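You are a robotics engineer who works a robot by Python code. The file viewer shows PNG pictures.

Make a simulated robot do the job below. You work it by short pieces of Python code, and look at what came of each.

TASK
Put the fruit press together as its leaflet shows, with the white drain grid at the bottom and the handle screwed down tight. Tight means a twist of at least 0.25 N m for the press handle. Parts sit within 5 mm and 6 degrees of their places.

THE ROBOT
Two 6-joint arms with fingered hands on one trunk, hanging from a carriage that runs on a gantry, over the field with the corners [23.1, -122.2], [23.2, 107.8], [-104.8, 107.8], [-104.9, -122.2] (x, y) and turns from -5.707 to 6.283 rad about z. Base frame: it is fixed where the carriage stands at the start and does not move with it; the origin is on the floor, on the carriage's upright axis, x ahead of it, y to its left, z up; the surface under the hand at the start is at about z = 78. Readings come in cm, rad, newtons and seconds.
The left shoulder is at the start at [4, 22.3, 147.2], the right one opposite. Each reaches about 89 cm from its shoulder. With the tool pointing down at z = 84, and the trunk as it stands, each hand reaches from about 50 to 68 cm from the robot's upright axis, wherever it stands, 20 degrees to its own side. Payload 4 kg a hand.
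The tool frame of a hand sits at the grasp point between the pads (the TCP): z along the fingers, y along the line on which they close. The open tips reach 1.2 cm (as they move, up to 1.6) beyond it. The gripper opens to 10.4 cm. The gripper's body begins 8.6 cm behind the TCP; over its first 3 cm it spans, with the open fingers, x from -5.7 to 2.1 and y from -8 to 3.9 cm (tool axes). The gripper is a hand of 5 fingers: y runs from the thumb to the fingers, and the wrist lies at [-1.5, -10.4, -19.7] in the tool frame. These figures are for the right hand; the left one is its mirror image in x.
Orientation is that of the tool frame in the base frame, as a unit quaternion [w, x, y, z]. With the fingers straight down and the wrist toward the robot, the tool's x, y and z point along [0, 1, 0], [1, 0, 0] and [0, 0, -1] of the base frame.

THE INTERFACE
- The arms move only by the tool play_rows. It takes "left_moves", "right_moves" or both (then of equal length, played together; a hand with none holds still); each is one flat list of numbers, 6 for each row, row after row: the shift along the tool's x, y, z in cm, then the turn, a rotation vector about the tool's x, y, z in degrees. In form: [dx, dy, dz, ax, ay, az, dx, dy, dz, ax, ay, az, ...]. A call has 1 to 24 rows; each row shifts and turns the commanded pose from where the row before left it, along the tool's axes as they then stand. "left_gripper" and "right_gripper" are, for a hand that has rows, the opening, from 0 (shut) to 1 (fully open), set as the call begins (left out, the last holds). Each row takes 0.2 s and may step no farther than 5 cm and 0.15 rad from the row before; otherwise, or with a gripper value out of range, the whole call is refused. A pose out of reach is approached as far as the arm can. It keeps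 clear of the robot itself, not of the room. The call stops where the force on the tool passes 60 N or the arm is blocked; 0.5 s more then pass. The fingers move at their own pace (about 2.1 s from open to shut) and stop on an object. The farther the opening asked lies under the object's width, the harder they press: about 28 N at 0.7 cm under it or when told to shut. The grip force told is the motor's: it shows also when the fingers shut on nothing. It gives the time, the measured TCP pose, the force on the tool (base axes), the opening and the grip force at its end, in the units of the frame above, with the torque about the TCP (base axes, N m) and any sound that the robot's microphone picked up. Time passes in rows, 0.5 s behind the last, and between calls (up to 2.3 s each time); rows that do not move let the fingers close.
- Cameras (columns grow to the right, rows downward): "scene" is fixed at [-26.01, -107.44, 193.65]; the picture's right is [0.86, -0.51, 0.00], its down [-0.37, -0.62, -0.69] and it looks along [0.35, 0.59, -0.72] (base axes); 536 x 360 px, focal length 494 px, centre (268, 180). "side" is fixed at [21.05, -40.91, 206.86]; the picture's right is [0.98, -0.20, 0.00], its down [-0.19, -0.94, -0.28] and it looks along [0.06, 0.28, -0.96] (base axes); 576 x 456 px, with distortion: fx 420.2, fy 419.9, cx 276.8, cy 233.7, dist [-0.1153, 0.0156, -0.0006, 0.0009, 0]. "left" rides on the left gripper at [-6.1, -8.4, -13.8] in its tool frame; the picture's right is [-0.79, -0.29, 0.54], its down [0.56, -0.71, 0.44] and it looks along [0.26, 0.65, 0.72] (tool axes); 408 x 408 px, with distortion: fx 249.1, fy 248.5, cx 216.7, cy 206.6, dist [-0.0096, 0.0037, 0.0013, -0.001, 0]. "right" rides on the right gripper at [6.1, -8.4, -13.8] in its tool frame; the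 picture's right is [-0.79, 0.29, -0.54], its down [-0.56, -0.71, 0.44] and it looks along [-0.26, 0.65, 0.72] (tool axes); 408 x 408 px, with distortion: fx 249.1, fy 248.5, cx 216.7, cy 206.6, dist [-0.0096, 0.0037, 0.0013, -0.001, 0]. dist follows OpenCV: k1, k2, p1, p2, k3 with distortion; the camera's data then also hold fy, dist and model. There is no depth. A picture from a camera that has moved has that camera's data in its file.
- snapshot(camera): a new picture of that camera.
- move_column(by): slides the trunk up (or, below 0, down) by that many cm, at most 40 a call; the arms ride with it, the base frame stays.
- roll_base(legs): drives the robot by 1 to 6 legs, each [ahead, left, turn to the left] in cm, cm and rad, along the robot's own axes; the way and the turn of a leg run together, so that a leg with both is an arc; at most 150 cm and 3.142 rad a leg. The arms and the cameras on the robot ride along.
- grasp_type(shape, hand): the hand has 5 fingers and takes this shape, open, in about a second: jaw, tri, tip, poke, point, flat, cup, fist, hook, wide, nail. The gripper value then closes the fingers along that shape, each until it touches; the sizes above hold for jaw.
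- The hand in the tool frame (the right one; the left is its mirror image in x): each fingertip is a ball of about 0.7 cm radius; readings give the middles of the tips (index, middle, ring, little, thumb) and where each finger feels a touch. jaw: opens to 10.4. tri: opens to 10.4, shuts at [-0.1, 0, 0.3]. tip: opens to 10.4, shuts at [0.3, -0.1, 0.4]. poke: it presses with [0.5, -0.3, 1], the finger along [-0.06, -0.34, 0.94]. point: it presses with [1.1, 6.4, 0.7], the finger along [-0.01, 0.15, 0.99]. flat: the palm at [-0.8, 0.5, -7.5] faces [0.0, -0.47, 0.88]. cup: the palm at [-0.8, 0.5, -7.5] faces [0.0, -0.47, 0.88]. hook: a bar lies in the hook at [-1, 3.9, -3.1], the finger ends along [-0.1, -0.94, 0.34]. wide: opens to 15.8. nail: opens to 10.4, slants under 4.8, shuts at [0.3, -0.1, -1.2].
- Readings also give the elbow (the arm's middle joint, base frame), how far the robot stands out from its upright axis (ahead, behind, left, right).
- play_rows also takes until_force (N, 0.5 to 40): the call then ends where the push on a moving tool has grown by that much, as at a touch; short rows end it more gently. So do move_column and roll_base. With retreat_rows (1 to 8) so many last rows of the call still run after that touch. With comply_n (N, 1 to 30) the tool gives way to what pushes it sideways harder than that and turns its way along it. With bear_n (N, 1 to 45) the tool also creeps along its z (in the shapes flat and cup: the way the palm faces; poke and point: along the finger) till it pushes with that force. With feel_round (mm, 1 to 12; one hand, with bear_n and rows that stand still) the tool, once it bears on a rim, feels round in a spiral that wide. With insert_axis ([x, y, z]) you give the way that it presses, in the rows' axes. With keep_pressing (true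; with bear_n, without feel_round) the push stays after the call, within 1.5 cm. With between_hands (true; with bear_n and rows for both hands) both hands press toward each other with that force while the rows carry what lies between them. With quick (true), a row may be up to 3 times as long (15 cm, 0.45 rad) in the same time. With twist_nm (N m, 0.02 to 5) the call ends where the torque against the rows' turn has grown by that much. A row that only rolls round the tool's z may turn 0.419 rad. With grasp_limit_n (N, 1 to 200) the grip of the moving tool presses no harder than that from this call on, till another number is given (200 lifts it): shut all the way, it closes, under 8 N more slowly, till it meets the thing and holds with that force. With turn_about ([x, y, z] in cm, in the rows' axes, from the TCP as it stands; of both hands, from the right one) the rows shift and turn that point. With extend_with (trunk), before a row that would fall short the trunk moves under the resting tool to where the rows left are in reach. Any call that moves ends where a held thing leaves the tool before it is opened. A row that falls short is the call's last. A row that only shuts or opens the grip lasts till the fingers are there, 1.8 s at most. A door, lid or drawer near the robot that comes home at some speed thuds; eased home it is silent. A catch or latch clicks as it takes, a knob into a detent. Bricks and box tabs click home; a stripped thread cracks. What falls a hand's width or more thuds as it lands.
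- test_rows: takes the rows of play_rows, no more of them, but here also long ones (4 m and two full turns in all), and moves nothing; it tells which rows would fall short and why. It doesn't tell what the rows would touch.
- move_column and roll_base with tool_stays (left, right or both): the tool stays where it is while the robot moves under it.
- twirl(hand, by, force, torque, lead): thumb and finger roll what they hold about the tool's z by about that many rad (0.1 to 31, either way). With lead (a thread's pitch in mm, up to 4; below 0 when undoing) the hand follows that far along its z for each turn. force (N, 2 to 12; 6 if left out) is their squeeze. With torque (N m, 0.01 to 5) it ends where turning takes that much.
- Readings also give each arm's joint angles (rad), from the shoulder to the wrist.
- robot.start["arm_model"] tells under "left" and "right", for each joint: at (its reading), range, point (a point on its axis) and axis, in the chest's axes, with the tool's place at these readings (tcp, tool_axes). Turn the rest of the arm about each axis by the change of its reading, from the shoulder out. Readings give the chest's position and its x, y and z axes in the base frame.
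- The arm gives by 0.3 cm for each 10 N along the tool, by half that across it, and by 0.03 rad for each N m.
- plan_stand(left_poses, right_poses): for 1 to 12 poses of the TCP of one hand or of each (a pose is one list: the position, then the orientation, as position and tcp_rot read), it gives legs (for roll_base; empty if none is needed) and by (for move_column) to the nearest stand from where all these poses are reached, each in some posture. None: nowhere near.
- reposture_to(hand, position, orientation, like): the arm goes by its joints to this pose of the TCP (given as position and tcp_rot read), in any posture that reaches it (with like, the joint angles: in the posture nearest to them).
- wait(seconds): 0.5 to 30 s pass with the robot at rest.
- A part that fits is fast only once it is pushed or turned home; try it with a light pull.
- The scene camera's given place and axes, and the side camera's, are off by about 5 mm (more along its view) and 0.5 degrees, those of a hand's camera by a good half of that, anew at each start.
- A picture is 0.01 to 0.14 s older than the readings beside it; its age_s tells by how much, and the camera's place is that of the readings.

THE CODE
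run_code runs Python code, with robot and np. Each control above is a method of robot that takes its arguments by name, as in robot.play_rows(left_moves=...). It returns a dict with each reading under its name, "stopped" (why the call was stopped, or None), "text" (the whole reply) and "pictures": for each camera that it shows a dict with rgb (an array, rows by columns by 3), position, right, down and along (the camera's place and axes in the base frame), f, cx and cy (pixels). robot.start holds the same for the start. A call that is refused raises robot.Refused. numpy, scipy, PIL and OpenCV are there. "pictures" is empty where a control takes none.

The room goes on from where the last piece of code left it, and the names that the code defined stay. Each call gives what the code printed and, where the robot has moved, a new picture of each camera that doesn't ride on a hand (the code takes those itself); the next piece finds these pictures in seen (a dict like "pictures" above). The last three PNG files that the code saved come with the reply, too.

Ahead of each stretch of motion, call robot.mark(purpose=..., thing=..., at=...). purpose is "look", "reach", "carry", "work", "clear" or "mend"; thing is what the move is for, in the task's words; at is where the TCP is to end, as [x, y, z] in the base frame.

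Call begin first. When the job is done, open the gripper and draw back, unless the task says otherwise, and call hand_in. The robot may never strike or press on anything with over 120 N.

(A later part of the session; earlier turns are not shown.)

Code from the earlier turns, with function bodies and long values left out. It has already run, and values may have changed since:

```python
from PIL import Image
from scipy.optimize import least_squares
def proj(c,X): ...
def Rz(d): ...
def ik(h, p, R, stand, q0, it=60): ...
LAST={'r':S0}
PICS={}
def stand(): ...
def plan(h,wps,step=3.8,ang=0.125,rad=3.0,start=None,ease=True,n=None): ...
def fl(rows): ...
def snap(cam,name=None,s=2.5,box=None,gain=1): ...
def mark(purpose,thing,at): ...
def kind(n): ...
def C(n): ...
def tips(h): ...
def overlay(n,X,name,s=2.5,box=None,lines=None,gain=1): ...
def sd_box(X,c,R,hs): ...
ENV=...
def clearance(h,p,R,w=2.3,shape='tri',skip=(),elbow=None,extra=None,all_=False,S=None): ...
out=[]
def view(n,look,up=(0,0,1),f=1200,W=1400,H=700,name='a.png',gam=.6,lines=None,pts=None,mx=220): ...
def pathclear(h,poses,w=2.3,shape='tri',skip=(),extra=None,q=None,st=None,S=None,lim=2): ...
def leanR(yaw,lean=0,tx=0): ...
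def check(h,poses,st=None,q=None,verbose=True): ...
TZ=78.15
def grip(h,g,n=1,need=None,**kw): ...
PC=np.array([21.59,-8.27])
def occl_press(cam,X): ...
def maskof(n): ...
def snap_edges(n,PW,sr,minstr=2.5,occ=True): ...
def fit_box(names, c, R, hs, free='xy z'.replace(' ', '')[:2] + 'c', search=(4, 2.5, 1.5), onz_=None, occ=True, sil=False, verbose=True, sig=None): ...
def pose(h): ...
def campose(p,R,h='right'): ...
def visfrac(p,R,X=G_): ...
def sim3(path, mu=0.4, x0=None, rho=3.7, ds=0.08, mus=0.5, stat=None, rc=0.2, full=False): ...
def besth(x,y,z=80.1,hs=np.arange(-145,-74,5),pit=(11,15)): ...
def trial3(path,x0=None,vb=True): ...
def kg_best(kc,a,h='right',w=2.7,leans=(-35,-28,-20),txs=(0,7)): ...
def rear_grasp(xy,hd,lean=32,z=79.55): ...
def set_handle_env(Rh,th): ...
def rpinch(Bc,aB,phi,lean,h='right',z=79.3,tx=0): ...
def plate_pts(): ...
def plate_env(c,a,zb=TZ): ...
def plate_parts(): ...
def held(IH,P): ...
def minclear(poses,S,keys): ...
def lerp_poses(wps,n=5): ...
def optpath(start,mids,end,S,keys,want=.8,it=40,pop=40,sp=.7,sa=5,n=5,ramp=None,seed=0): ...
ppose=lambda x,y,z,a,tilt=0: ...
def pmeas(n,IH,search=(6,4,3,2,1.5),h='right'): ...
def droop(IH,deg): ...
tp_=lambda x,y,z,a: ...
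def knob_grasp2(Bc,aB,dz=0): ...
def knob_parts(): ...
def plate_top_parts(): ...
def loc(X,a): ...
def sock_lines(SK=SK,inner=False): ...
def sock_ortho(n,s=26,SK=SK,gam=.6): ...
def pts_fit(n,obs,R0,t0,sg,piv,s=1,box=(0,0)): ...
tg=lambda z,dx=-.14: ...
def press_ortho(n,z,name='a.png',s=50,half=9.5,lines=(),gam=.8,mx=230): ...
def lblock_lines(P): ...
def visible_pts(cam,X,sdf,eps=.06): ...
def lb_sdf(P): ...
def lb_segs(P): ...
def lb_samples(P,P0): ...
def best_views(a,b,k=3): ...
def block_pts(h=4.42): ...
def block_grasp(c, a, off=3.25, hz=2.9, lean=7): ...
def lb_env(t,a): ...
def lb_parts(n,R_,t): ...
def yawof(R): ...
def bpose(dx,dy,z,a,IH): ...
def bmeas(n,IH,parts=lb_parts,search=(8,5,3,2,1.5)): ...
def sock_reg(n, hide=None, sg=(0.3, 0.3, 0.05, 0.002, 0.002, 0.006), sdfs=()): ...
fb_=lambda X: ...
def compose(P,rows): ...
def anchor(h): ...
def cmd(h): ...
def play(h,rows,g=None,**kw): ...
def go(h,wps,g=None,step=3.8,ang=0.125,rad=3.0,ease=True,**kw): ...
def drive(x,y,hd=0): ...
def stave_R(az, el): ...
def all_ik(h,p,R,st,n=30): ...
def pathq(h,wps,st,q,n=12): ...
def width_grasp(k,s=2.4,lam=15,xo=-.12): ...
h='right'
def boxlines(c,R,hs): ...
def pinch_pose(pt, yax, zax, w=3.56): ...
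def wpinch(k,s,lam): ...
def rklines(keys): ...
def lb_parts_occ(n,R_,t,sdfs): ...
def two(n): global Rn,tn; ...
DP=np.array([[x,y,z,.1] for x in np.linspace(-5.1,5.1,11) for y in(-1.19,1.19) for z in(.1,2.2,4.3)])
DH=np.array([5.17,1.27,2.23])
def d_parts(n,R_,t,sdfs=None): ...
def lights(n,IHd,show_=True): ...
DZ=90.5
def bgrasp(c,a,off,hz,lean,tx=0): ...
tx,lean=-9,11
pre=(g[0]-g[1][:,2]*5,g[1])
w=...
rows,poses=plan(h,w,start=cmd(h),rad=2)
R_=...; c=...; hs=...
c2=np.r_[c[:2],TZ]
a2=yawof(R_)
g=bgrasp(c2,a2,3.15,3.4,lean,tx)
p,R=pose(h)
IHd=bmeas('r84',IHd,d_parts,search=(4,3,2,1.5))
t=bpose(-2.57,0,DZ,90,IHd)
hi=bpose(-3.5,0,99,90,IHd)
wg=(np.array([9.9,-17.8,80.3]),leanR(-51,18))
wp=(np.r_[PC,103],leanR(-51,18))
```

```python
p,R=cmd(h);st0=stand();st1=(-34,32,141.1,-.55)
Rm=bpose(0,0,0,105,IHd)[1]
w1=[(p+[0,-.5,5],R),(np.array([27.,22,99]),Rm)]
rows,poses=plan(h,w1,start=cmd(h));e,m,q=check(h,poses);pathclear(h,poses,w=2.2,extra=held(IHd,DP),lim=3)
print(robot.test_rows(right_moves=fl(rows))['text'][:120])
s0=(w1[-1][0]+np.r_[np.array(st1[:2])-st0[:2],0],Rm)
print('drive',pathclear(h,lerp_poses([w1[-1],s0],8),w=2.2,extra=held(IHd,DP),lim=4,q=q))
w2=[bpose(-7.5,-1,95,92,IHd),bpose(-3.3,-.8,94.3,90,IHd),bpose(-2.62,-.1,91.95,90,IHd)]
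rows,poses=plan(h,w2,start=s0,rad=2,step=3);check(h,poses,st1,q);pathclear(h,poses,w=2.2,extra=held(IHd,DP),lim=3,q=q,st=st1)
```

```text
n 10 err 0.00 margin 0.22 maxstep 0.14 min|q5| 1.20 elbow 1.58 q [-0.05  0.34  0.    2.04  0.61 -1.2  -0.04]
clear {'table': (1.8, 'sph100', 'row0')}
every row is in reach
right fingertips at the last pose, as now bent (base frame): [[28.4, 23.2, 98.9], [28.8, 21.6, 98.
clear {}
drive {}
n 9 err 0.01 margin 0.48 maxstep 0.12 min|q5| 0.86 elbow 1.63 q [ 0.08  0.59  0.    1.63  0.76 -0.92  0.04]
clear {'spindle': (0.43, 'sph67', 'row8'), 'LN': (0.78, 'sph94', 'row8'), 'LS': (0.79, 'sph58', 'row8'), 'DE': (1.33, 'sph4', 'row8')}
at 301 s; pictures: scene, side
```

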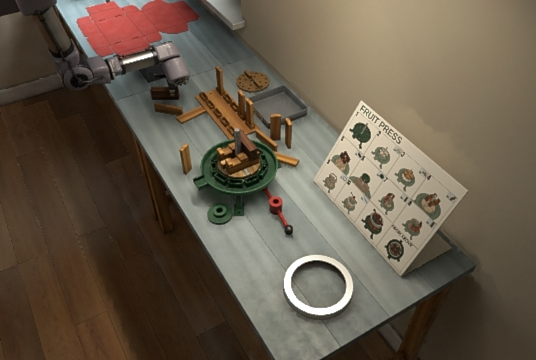

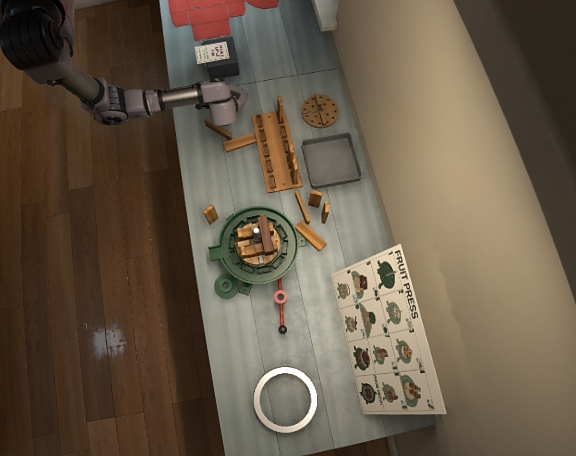

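```python
mark('carry','dark block',bpose(-2.57,0,DZ,90,IHd)[0])
go(h,w1);drive(-34,32)
w2=[bpose(-7.5,-1,95,92,IHd),bpose(-3.4,-.8,94.3,90.5,IHd),bpose(-2.72,-.05,92.1,90.5,IHd)]
rows,poses=plan(h,w2,start=cmd(h),rad=2,step=3);wc=pathclear(h,poses,w=2.2,extra=held(IHd,DP),lim=3);assert min(v[0] for v in wc.values())>.4
go(h,w2,rad=2,step=3)
IHd=bmeas('r85',IHd,d_parts,search=(5,4,3,2,1.5));LL=lights('r85',IHd)
```

```text
n 10 err 0.00 margin 0.22 maxstep 0.14 min|q5| 1.20 elbow 1.58 q [-0.05  0.34  0.    2.04  0.61 -1.2  -0.04]
right t 303.7 p [27.1  21.89 99.09] z [ 0.07  0.22 -0.97] yaw 14.4 F [-1.0, -0.1, -0.6] T [-0.04, -0.02, 0.0] w 1.84 g 25.2 stop 
    right_touch: [[0.67, 1.17, 0.26], [-0.97, 1.18, 0.27], -, -, [0.04, -1.49, 0.31]]
   meas-cmd [ 0.1  -0.11  0.09] [0.03 0.32 0.16]
stand (-34.08, 32.26, 141.13, -0.45262724215466094) None
clear {'spindle': (0.53, 'sph67', 'row8'), 'LN': (0.93, 'sph82', 'row8'), 'LS': (0.93, 'sph58', 'row8'), 'DE': (1.42, 'sph4', 'row8')}
n 9 err 0.01 margin 0.48 maxstep 0.12 min|q5| 0.85 elbow 1.63 q [ 0.08  0.6   0.    1.63  0.78 -0.92  0.03]
right t 307.9 p [ 18.8  -11.48  95.79] z [ 0.12  0.2  -0.97] yaw -0.3 F [-0.7, 0.0, -0.4] T [-0.02, 0.01, 0.0] w 1.81 g 24.9 stop 
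    right_touch: [[0.64, 1.18, 0.25], [-0.96, 1.19, 0.42], -, -, [0.03, -1.4, 0.28]]
   meas-cmd [-0.14 -0.05 -0.09] [ 0.19  0.05 -0.1 ]
shift [-0.05 -0.03 -0.02] deg [-0.2  -0.69 -0.48] n 121
shift [-0.01 -0.01  0.  ] deg [ 0.1  -0.04  0.02] n 120
[18.75 -8.4  91.99] yaw 89.9 up [-0.01 -0.    1.  ]
shift [-0.09  0.09 -0.01] deg [-0.02 -0.05  0.48] n 86
LN [-0.03  2.84 86.74] 0.18
shift [-0.    0.01 -0.  ] deg [ 0.03 -0.03  0.29] n 80
LS [-0.   -2.64 86.75] 0.09
dark [-2.84 -0.13 91.99] 89.94 [-0.01 -0.    1.  ]
at 308 s; pictures: scene, side, r85.png, a.png, b.png
```

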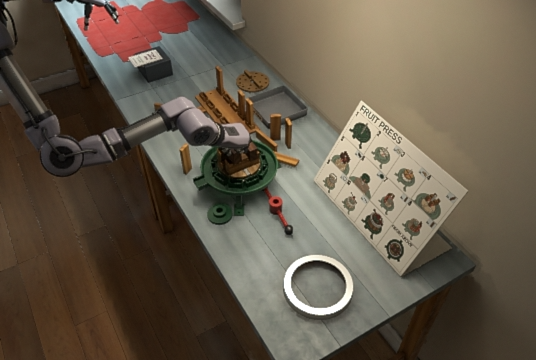

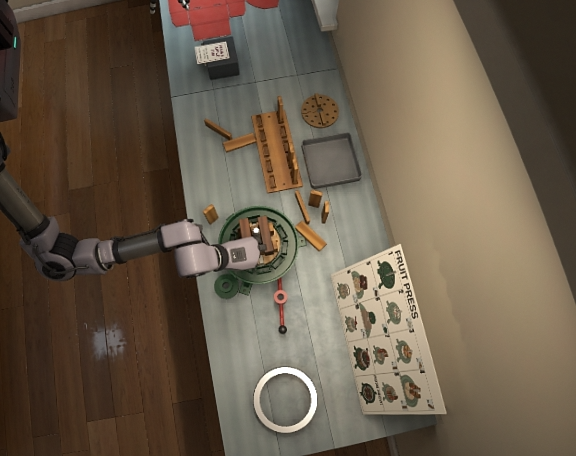

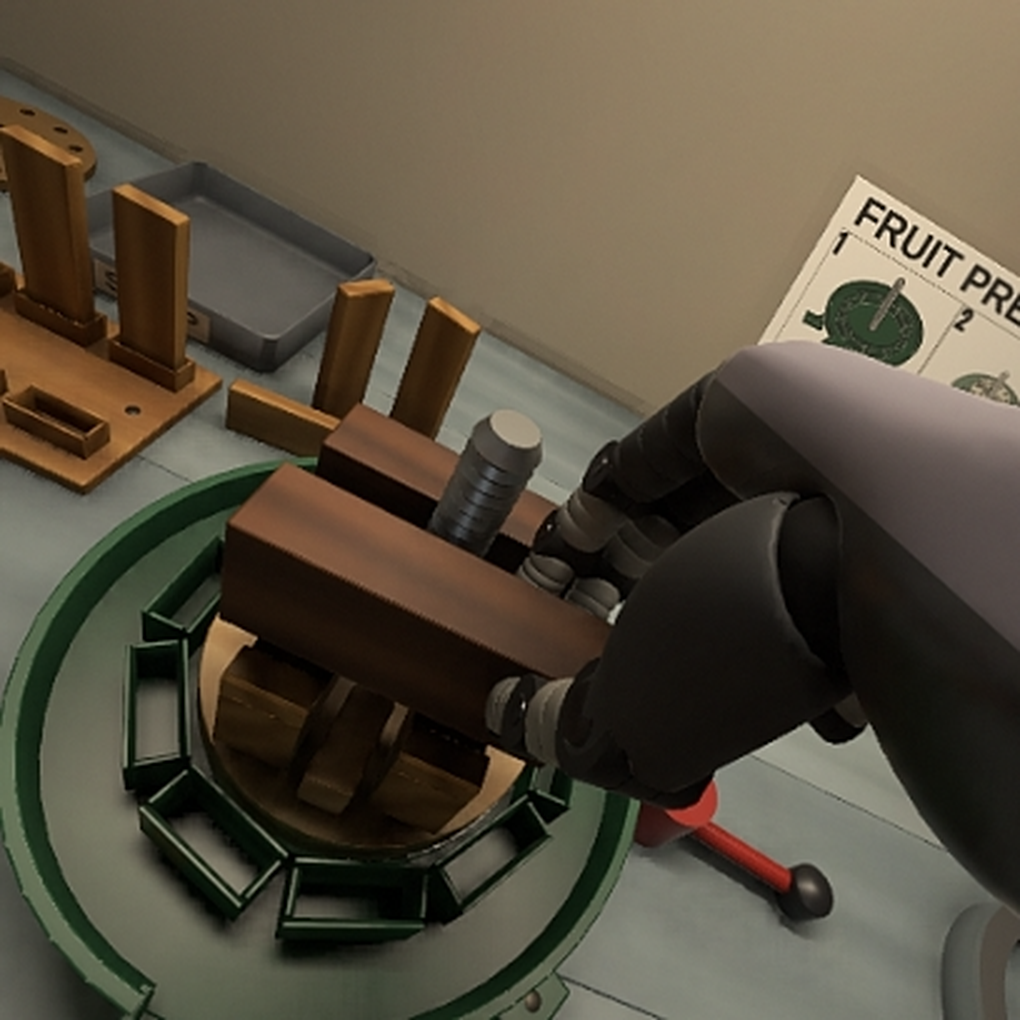

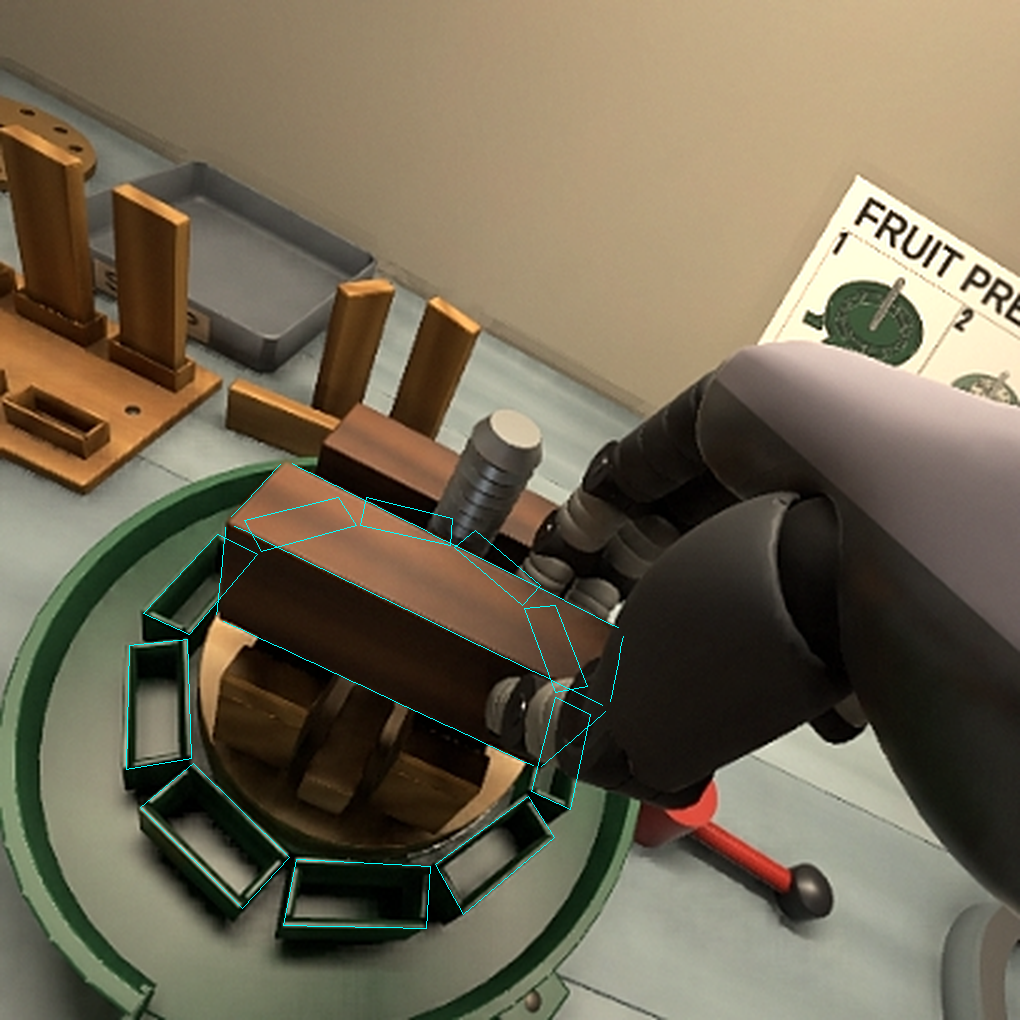

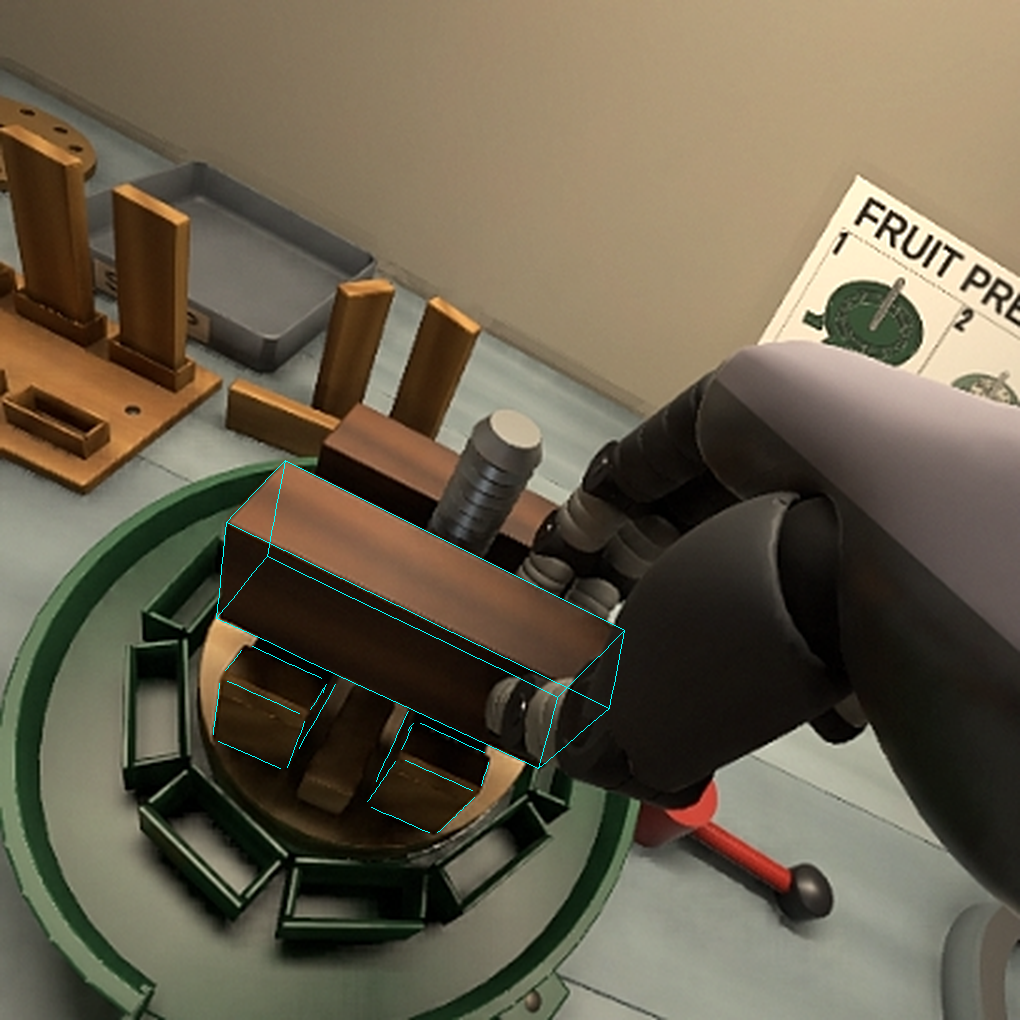

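```python
r=go(h,[bpose(-2.58,.03,91.55,90.1,IHd),bpose(-2.58,.03,90.0,90.1,IHd)],step=.35,ang=.03,rad=0,ease=False,until_force=4)
IHd=bmeas('r86',IHd,d_parts,search=(3,2,1.5));LL=lights('r86',IHd)
```

```text
n 7 err 0.01 margin 0.90 maxstep 0.01 min|q5| 0.91 elbow 1.56 q [ 0.1   0.56  0.    1.56  0.78 -0.91 -0.02]
right t 310.0 p [ 19.12 -11.28  94.17] z [ 0.11  0.2  -0.97] yaw -0.0 F [0.1, -0.7, 0.3] T [-0.03, -0.01, 0.04] w 1.77 g 24.9 stop stopped in row 7 (right hand): the force on the tool changed by as muc
    right_touch: [[0.72, 1.2, 0.3], [-1.06, 1.05, 0.37], -, -, [0.05, -1.44, 0.36]]
shift [-0.   -0.01  0.01] deg [ 0.49 -0.58 -0.05] n 97
shift [-0.   -0.01  0.01] deg [ 0.02 -0.03  0.05] n 98
[19.04 -8.18 90.42] yaw 90.2 up [-0.01 -0.01  1.  ]
shift [-0.07  0.01 -0.01] deg [-0.01 -0.07  0.19] n 81
LN [-0.01  2.76 86.74] -0.11
shift [ 0.04 -0.02 -0.  ] deg [ 0.02 -0.05  0.48] n 80
LS [ 0.04 -2.67 86.75] 0.28
dark [-2.55  0.09 90.42] 90.24 [-0.01 -0.01  1.  ]
at 310 s; pictures: scene, side, r86.png, a.png, b.png
```

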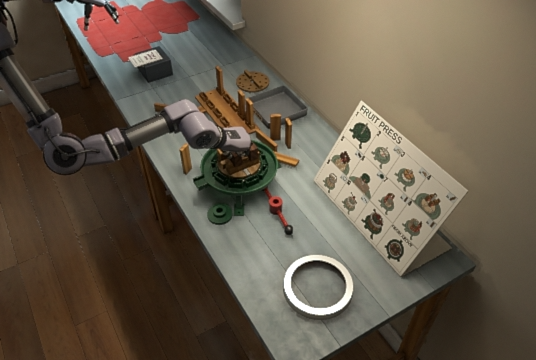

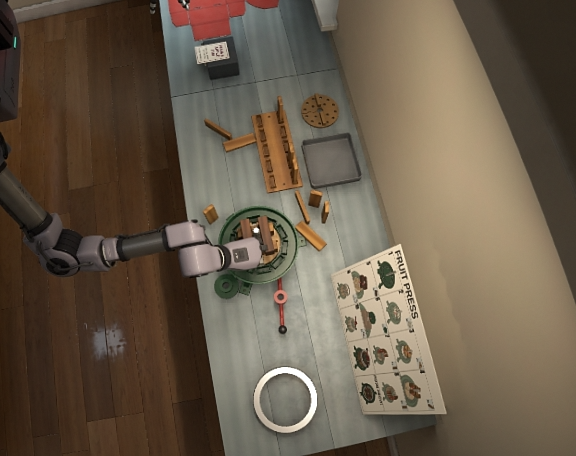

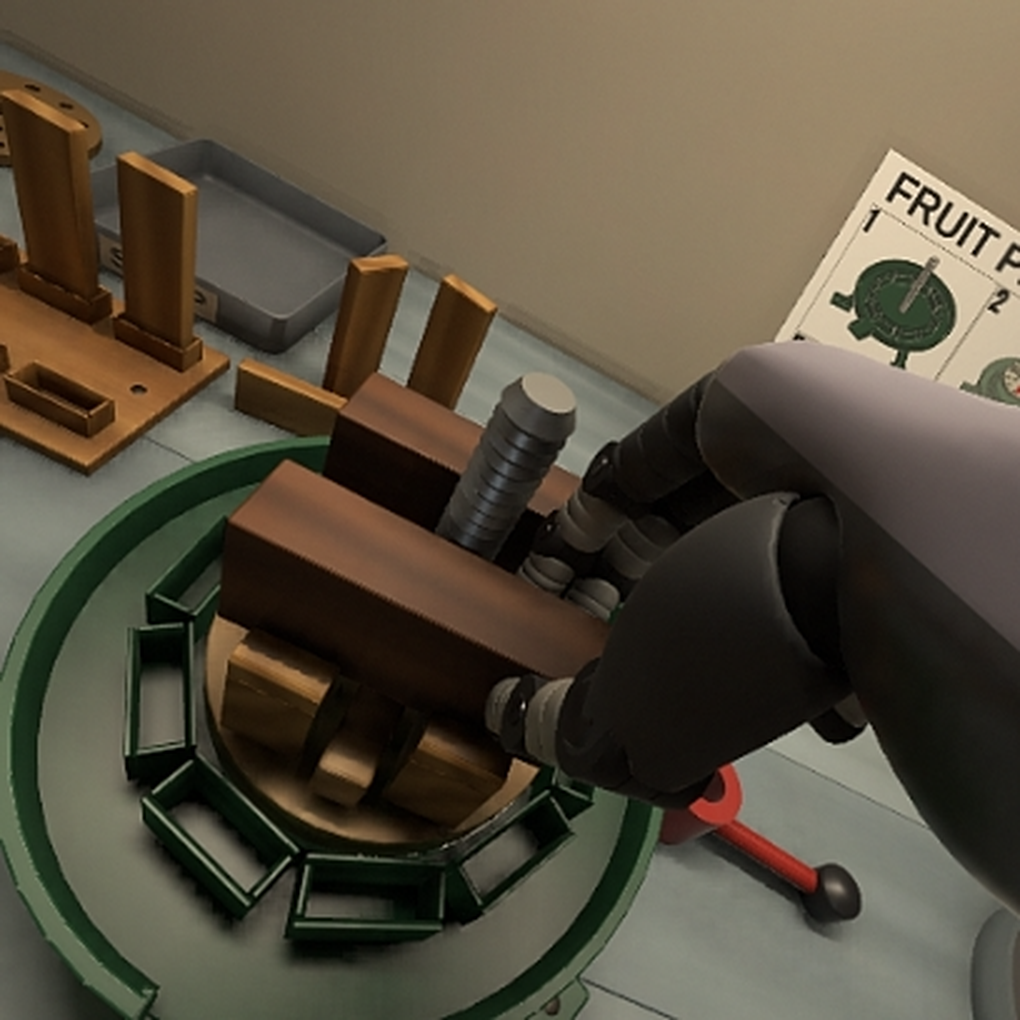

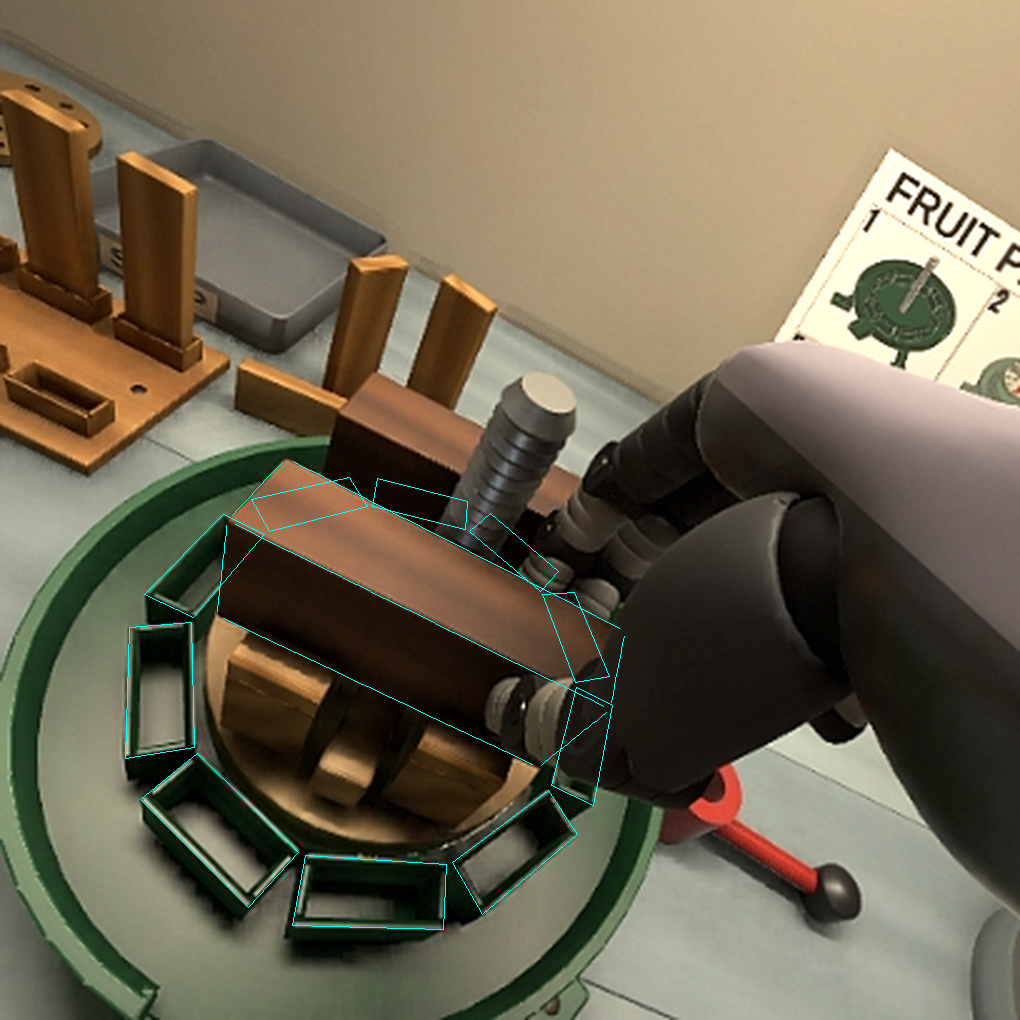

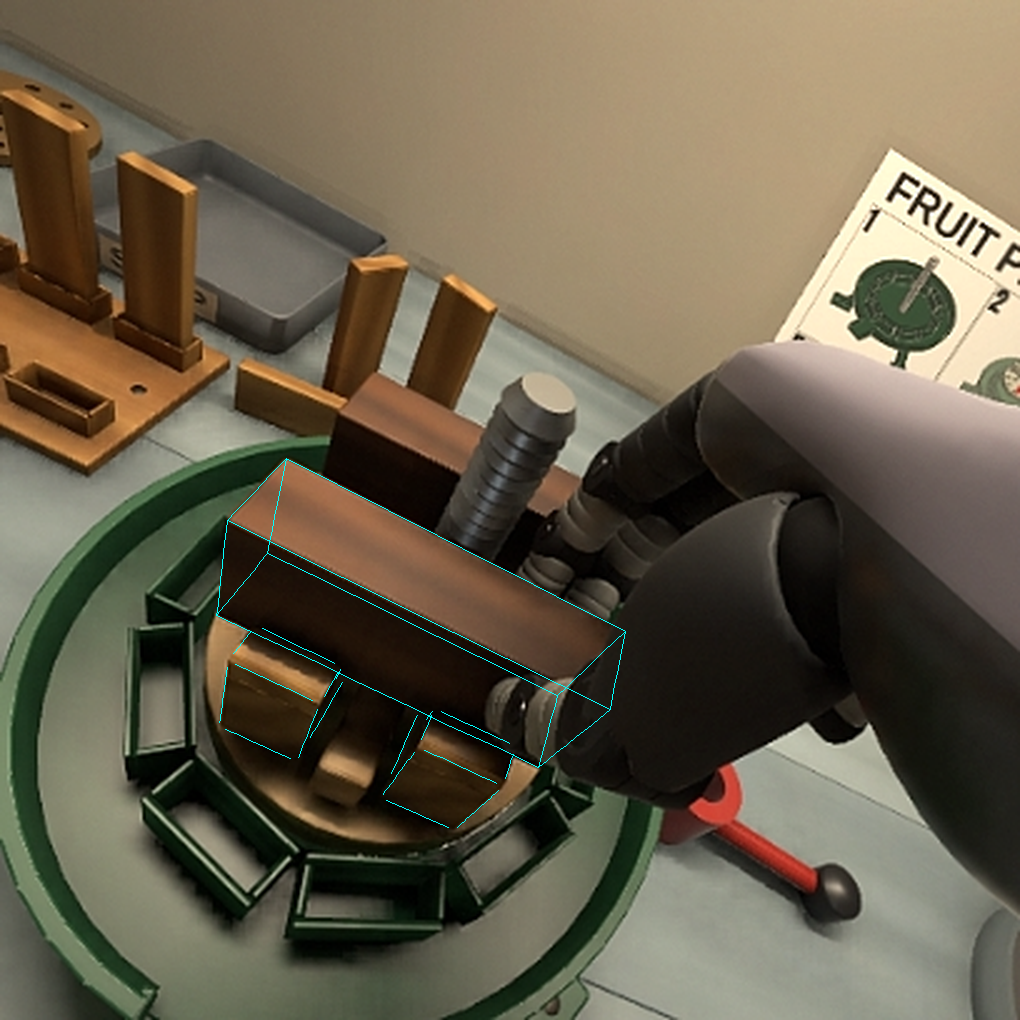

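```python
ENV['DW']=lambda X:sd_box(X,np.r_[PC+[-2.57,.05],DZ+2.21],Rz(90.2),DH)
WC=np.array([9.9,-17.8,79.5]);cand=[]
for n in PICS:
    if kind(n) not in('right','left'): continue
    c=C(n);d=WC-c['position']
    if d@c['along']<3: continue
    uv=proj(c,WC)[0];M=maskof(n)
    if 15<uv[0]<393 and 15<uv[1]<393 and (M is None or M[int(uv[1]),int(uv[0])]==0) and not occl_press(c['position'],WC[None])[0]: cand.append((round(np.linalg.norm(d)),n,np.round(uv)))
print(sorted(cand,key=lambda x:x[0]))
T=np.arange(0,6.3,.1);ring=lambda c,r,z:np.c_[c[0]+r*np.cos(T),c[1]+r*np.sin(T),np.full(len(T),z)]
L=[ring(WC,3.7,TZ),ring(WC,3.7,TZ+.8),ring(WC,1.9,80.4),ring(WC,1.9,TZ+.8)]
ims=[view(n,WC,f=50*d,W=500,H=450,name=None,lines=L,gam=.7)['img'] for d,n,_ in sorted(cand,key=lambda x:x[0])[:4]]+[view('SD6',WC,up=(0,1,0),f=6500,W=500,H=450,name=None,lines=L)['img'],view('SC7',WC,f=7500,W=500,H=450,name=None,lines=L)['img']]
while len(ims)<6: ims.append(ims[-1])
Image.fromarray(np.vstack([np.hstack(ims[:3]),np.hstack(ims[3:6])])).save('a.png')
```

```text
[(20, 'r11', array([147.,  68.])), (29, 'r24', array([37., 46.])), (33, 'r25', array([ 27., 116.])), (33, 'r26', array([ 17., 122.])), (130, 's_now', array([225., 286.])), (130, 'sideNow', array([225., 286.])), (150, 'c_now', array([218., 211.])), (150, 'sceneNow', array([218., 211.]))]
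at 310 s; pictures: a.png
```

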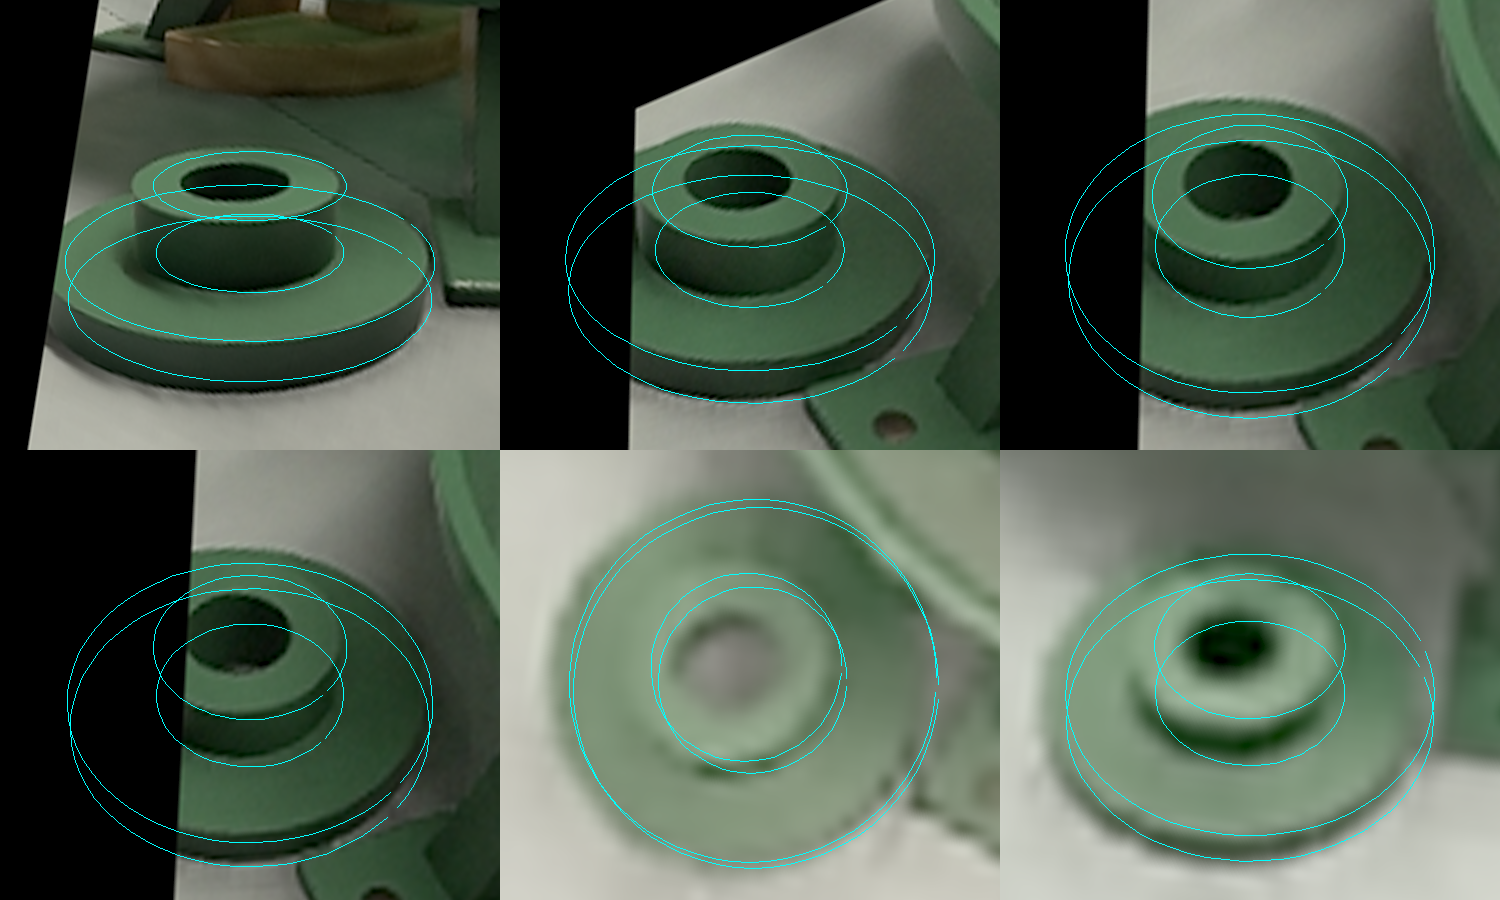

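```python
def washer_rings(x,cam):
    cx,cy,Rd,hd,rb,ht,ri=x;az=np.arctan2(cam[1]-cy,cam[0]-cx);mk=lambda r,z,a0,a1:np.c_[cx+r*np.cos(az+np.linspace(a0,a1,40)),cy+r*np.sin(az+np.linspace(a0,a1,40)),np.full(40,TZ+z)]
    return [mk(Rd,hd,-2.2,2.2),mk(Rd,0,-1.2,1.2),mk(rb,ht,-1.6,1.6),mk(ri,ht,-3.1,3.1)]
def fit_rings(names,x,fn,search=(3,2,1.5,1.2),sig=None,occ=False):
    x0=x=np.array(x,float);cams={n:C(n) for n in names}
    for sr in search:
        D=[(n,i)+snap_edges(n,r_,sr*(.5 if kind(n) in('side','scene') else 1),1.5,occ) for n in names for i,r_ in enumerate(fn(x,cams[n]['position']))]
        def f(x):
            G={n:fn(x,cams[n]['position']) for n in names}
            return np.concatenate([((proj(cams[n],G[n][i])-U)*N).sum(1)[ok] for n,i,ok,U,N in D]+([(x-x0)/np.array(sig)*.3] if sig is not None else []))
        s=least_squares(f,x,loss='cauchy',f_scale=.4);x=s.x
    print(np.round(x,2),'n',len(s.fun),'med %.2f'%np.median(np.abs(s.fun)));return x
WX=fit_rings(['r11','r24','r25','r26'],[9.62,-17.85,3.8,.9,2.0,2.3,1.05],washer_rings)
ims=[view(n,WC,f=50*d,W=500,H=450,name=None,lines=washer_rings(WX,C(n)['position']),gam=.7)['img'] for d,n in[(20,'r11'),(29,'r24'),(33,'r25'),(130,'SD6')]]
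Image.fromarray(np.vstack([np.hstack(ims[:2]),np.hstack(ims[2:])])).save('a.png')
```

```text
[  9.55 -17.79   3.83   0.94   2.02   2.35   1.06] n 495 med 0.19
at 310 s; pictures: a.png
```

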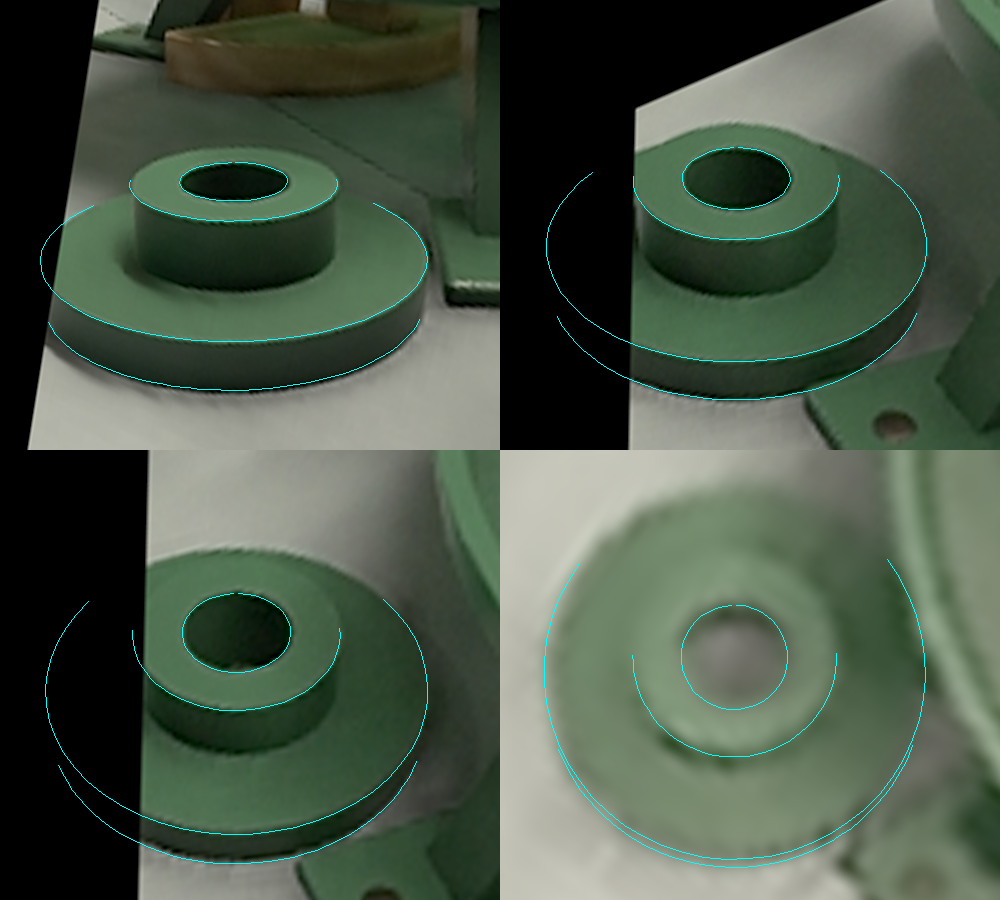

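```python
def sd_cyl(X,c,r,z0,z1):
    d=np.c_[np.hypot(X[:,0]-c[0],X[:,1]-c[1])-r,np.abs(X[:,2]-(z0+z1)/2)-(z1-z0)/2];return np.linalg.norm(np.maximum(d,0),axis=1)+np.minimum(d.max(1),0)
def washer_env(c,z): return lambda X:np.minimum(sd_cyl(X,c,3.82,z,z+.92),sd_cyl(X,c,2.01,z,z+2.35))
ENV['washer']=washer_env(WX[:2],TZ)
for yaw,lean in[(-51,0),(-51,5),(-40,5),(-30,6),(-60,4)]:
    R=leanR(yaw,lean);g=(np.r_[WX[:2],TZ+.93+.93]-R@[-.06,-.05,.38],R)
    print(yaw,lean,clearance(h,*g,w=5.4,all_=2.5),clearance(h,*g,w=3.7,all_=2.,skip=('washer',)))
R=leanR(-45,4);g=(np.r_[WX[:2],TZ+.93+.92]-R@[-.06,-.05,.38],R);out=Rz(-141.7)[:,0]
pre=(g[0]+[0,0,4.5]+out*.4,R)
p,Rc_=cmd(h)
w=[(p-Rc_[:,2]*3.2,Rc_),(p+[-3,-3.5,4.5],leanR(-8,10,-6)),(np.array([10,-17.5,94]),leanR(-35,6)),(pre[0]+[0,0,3]+out*.4,R),pre]
rows,poses=plan(h,w,start=cmd(h),rad=2);check(h,poses);pathclear(h,poses[:3],w=3.1,lim=2);pathclear(h,poses[2:],w=5.4,lim=2.5)
```

```text
Traceback (most recent call last):
  File "code197", line 7, in <module>
    print(yaw,lean,clearance(h,*g,w=5.4,all_=2.5),clearance(h,*g,w=3.7,all_=2.,skip=('washer',)))
                   ~~~~~~~~~^^^^^^^^^^^^^^^^^^^^^
  File "code27", line 39, in clearance
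    o={k:(f(X)-rad) for k,f in ENV.items() if k not in skip}
          ~^^^
  File "code32", line 3, in <lambda>
    ENV['tray']=lambda X:sd_cyl(X,PC,12.1,83.5,84.15);ENV['rim']=lambda X:sd_cyl(X,PC,12.1,83.5,85.75,11.5)
                                                                          ~~~~~~^^^^^^^^^^^^^^^^^^^^^^^^^^^
TypeError: sd_cyl() takes 5 positional arguments but 6 were given
at 310 s; pictures: none, as the robot has not moved
```

```python
def sd_cyl(X,c,r,z0,z1,ri=None):
    rr=np.hypot(X[:,0]-c[0],X[:,1]-c[1]);a=rr-r if not ri else np.maximum(rr-r,ri-rr)
    d=np.c_[a,np.abs(X[:,2]-(z0+z1)/2)-(z1-z0)/2];return np.linalg.norm(np.maximum(d,0),axis=1)+np.minimum(d.max(1),0)
for yaw,lean in[(-51,0),(-51,5),(-40,5),(-30,6),(-60,4)]:
    R=leanR(yaw,lean);g=(np.r_[WX[:2],TZ+.93+.93]-R@[-.06,-.05,.38],R)
    print(yaw,lean,clearance(h,*g,w=5.4,all_=2.5),clearance(h,*g,w=3.7,all_=2.,skip=('washer',)))
R=leanR(-45,4);g=(np.r_[WX[:2],TZ+.93+.92]-R@[-.06,-.05,.38],R);out=Rz(-141.7)[:,0]
pre=(g[0]+[0,0,4.5]+out*.4,R)
p,Rc_=cmd(h)
w=[(p-Rc_[:,2]*3.2,Rc_),(p+[-3,-3.5,4.5],leanR(-8,10,-6)),(np.array([10,-17.5,94]),leanR(-35,6)),(pre[0]+[0,0,3]+out*.4,R),pre]
rows,poses=plan(h,w,start=cmd(h),rad=2);check(h,poses);pathclear(h,poses[:3],w=3.1,lim=2);pathclear(h,poses[2:],w=5.4,lim=2.5)
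```

```text
-51 0 {'table': (1.04, 16), 'tray': (1.79, 3), 'rim': (1.51, 3), 'spout': (2.15, 19), 'foot240': (0.79, 0), 'washer': (0.12, 16)} {'table': (1.04, 16), 'tray': (1.68, 2), 'rim': (1.45, 3), 'foot240': (1.24, 0)}
-51 5 {'table': (0.98, 4), 'tray': (2.11, 2), 'rim': (1.97, 3), 'spout': (2.48, 19), 'foot240': (0.85, 0), 'washer': (0.06, 4)} {'table': (0.98, 4), 'tray': (1.96, 2), 'rim': (1.9, 3), 'foot240': (1.29, 0)}
-40 5 {'table': (0.98, 4), 'tray': (1.17, 2), 'rim': (1.17, 2), 'foot240': (0.84, 0), 'washer': (0.06, 4)} {'table': (0.98, 4), 'tray': (1.12, 2), 'rim': (1.12, 2), 'foot240': (1.29, 0)}
-30 6 {'table': (0.96, 4), 'tray': (0.39, 2), 'rim': (0.39, 2), 'leg240': (1.76, 2), 'foot240': (0.72, 4), 'washer': (0.04, 4)} {'table': (0.96, 4), 'tray': (0.43, 2), 'rim': (0.43, 2), 'leg240': (1.76, 2), 'foot240': (1.25, 4)}
-60 4 {'table': (0.99, 4), 'tray': (1.93, 18), 'rim': (1.76, 19), 'spout': (2.0, 19), 'foot240': (0.91, 0), 'washer': (0.07, 4)} {'table': (0.99, 4), 'tray': (1.87, 18), 'rim': (1.73, 19), 'foot240': (1.33, 0)}
n 10 err 0.00 margin 0.72 maxstep 0.20 min|q5| 0.91 elbow 1.48 q [-0.09  0.43  0.    1.48 -0.04 -0.91  0.96]
clear {'spindle': (1.05, 'sph0', 'row0'), 'DE': (1.18, 'sph4', 'row0'), 'DW': (0.41, 'sph16', 'row0')}
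clear {'rim': (2.05, 'sph1', 'row7'), 'tray': (2.12, 'sph0', 'row7')}
at 310 s; pictures: none, as the robot has not moved
```

```python
R=leanR(-51,3);g=(np.r_[WX[:2],TZ+.93+.93]-R@[-.06,-.05,.38],R);pre=(g[0]+[0,0,4.5]+out*.4,R)
w=[(p-Rc_[:,2]*3.2,Rc_),(p+[-3,-3.5,4.5],leanR(-8,10,-6)),(np.array([10,-17.5,94]),leanR(-38,6)),(pre[0]+[0,0,3]+out*.4,R),pre]
rows,poses=plan(h,w,start=cmd(h),rad=2,step=3.4)
mark('clear','dark block',w[1][0])
grip(h,.30,1);print(LAST['r']['right_width'])
play(h,rows[:3])
mark('reach','washer',g[0])
play(h,rows[3:],.53)
snap('right','r87')
W2=fit_rings(['r87'],WX,washer_rings,sig=[.3,.3,.02,.02,.02,.02,.02])
overlay('r87',None,'a.png',2.5,None,washer_rings(W2,C('r87')['position']),1.4);print(LAST['r']['right_fingertips'])
```

```text
right t 311.5 p [ 19.1  -11.23  94.16] z [ 0.11  0.2  -0.97] yaw -0.0 F [-0.3, 0.4, 1.7] T [-0.03, -0.02, -0.03] w 3.37 g 0.1 stop 
    right_touch: [-, [-1.1, 4.82, -0.8], -, -, -]
   meas-cmd [-0.01  0.05 -0.01] [ 0.03 -0.03 -0.  ]
3.37
right t 312.6 p [ 15.78 -14.7   98.06] z [ 0.12  0.15 -0.98] yaw -11.3 F [0.5, -1.2, 0.3] T [-0.03, 0.0, 0.03] w 3.2 g 0.1 stop 
   meas-cmd [ 0.08  0.21 -0.2 ] [-0.12  0.01 -0.25]
right t 314.5 p [  9.4  -17.87  84.92] z [ 0.04  0.04 -1.  ] yaw -51.1 F [0.0, -0.2, -0.6] T [-0.01, 0.0, -0.02] w 5.35 g 0.2 stop 
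   meas-cmd [0.08 0.1  0.09] [ 0.23 -0.14  0.  ]
[  9.57 -17.76   3.84   0.94   2.02   2.35   1.07] n 130 med 0.10
[[0.91, 3.38, 0.33], [-1.01, 3.49, 0.42], [-2.59, -0.71, -5.57], [-4.21, -1.02, -6.15], [-0.06, -3.44, 0.26]]
at 314 s; pictures: scene, side, r87.png, a.png
```

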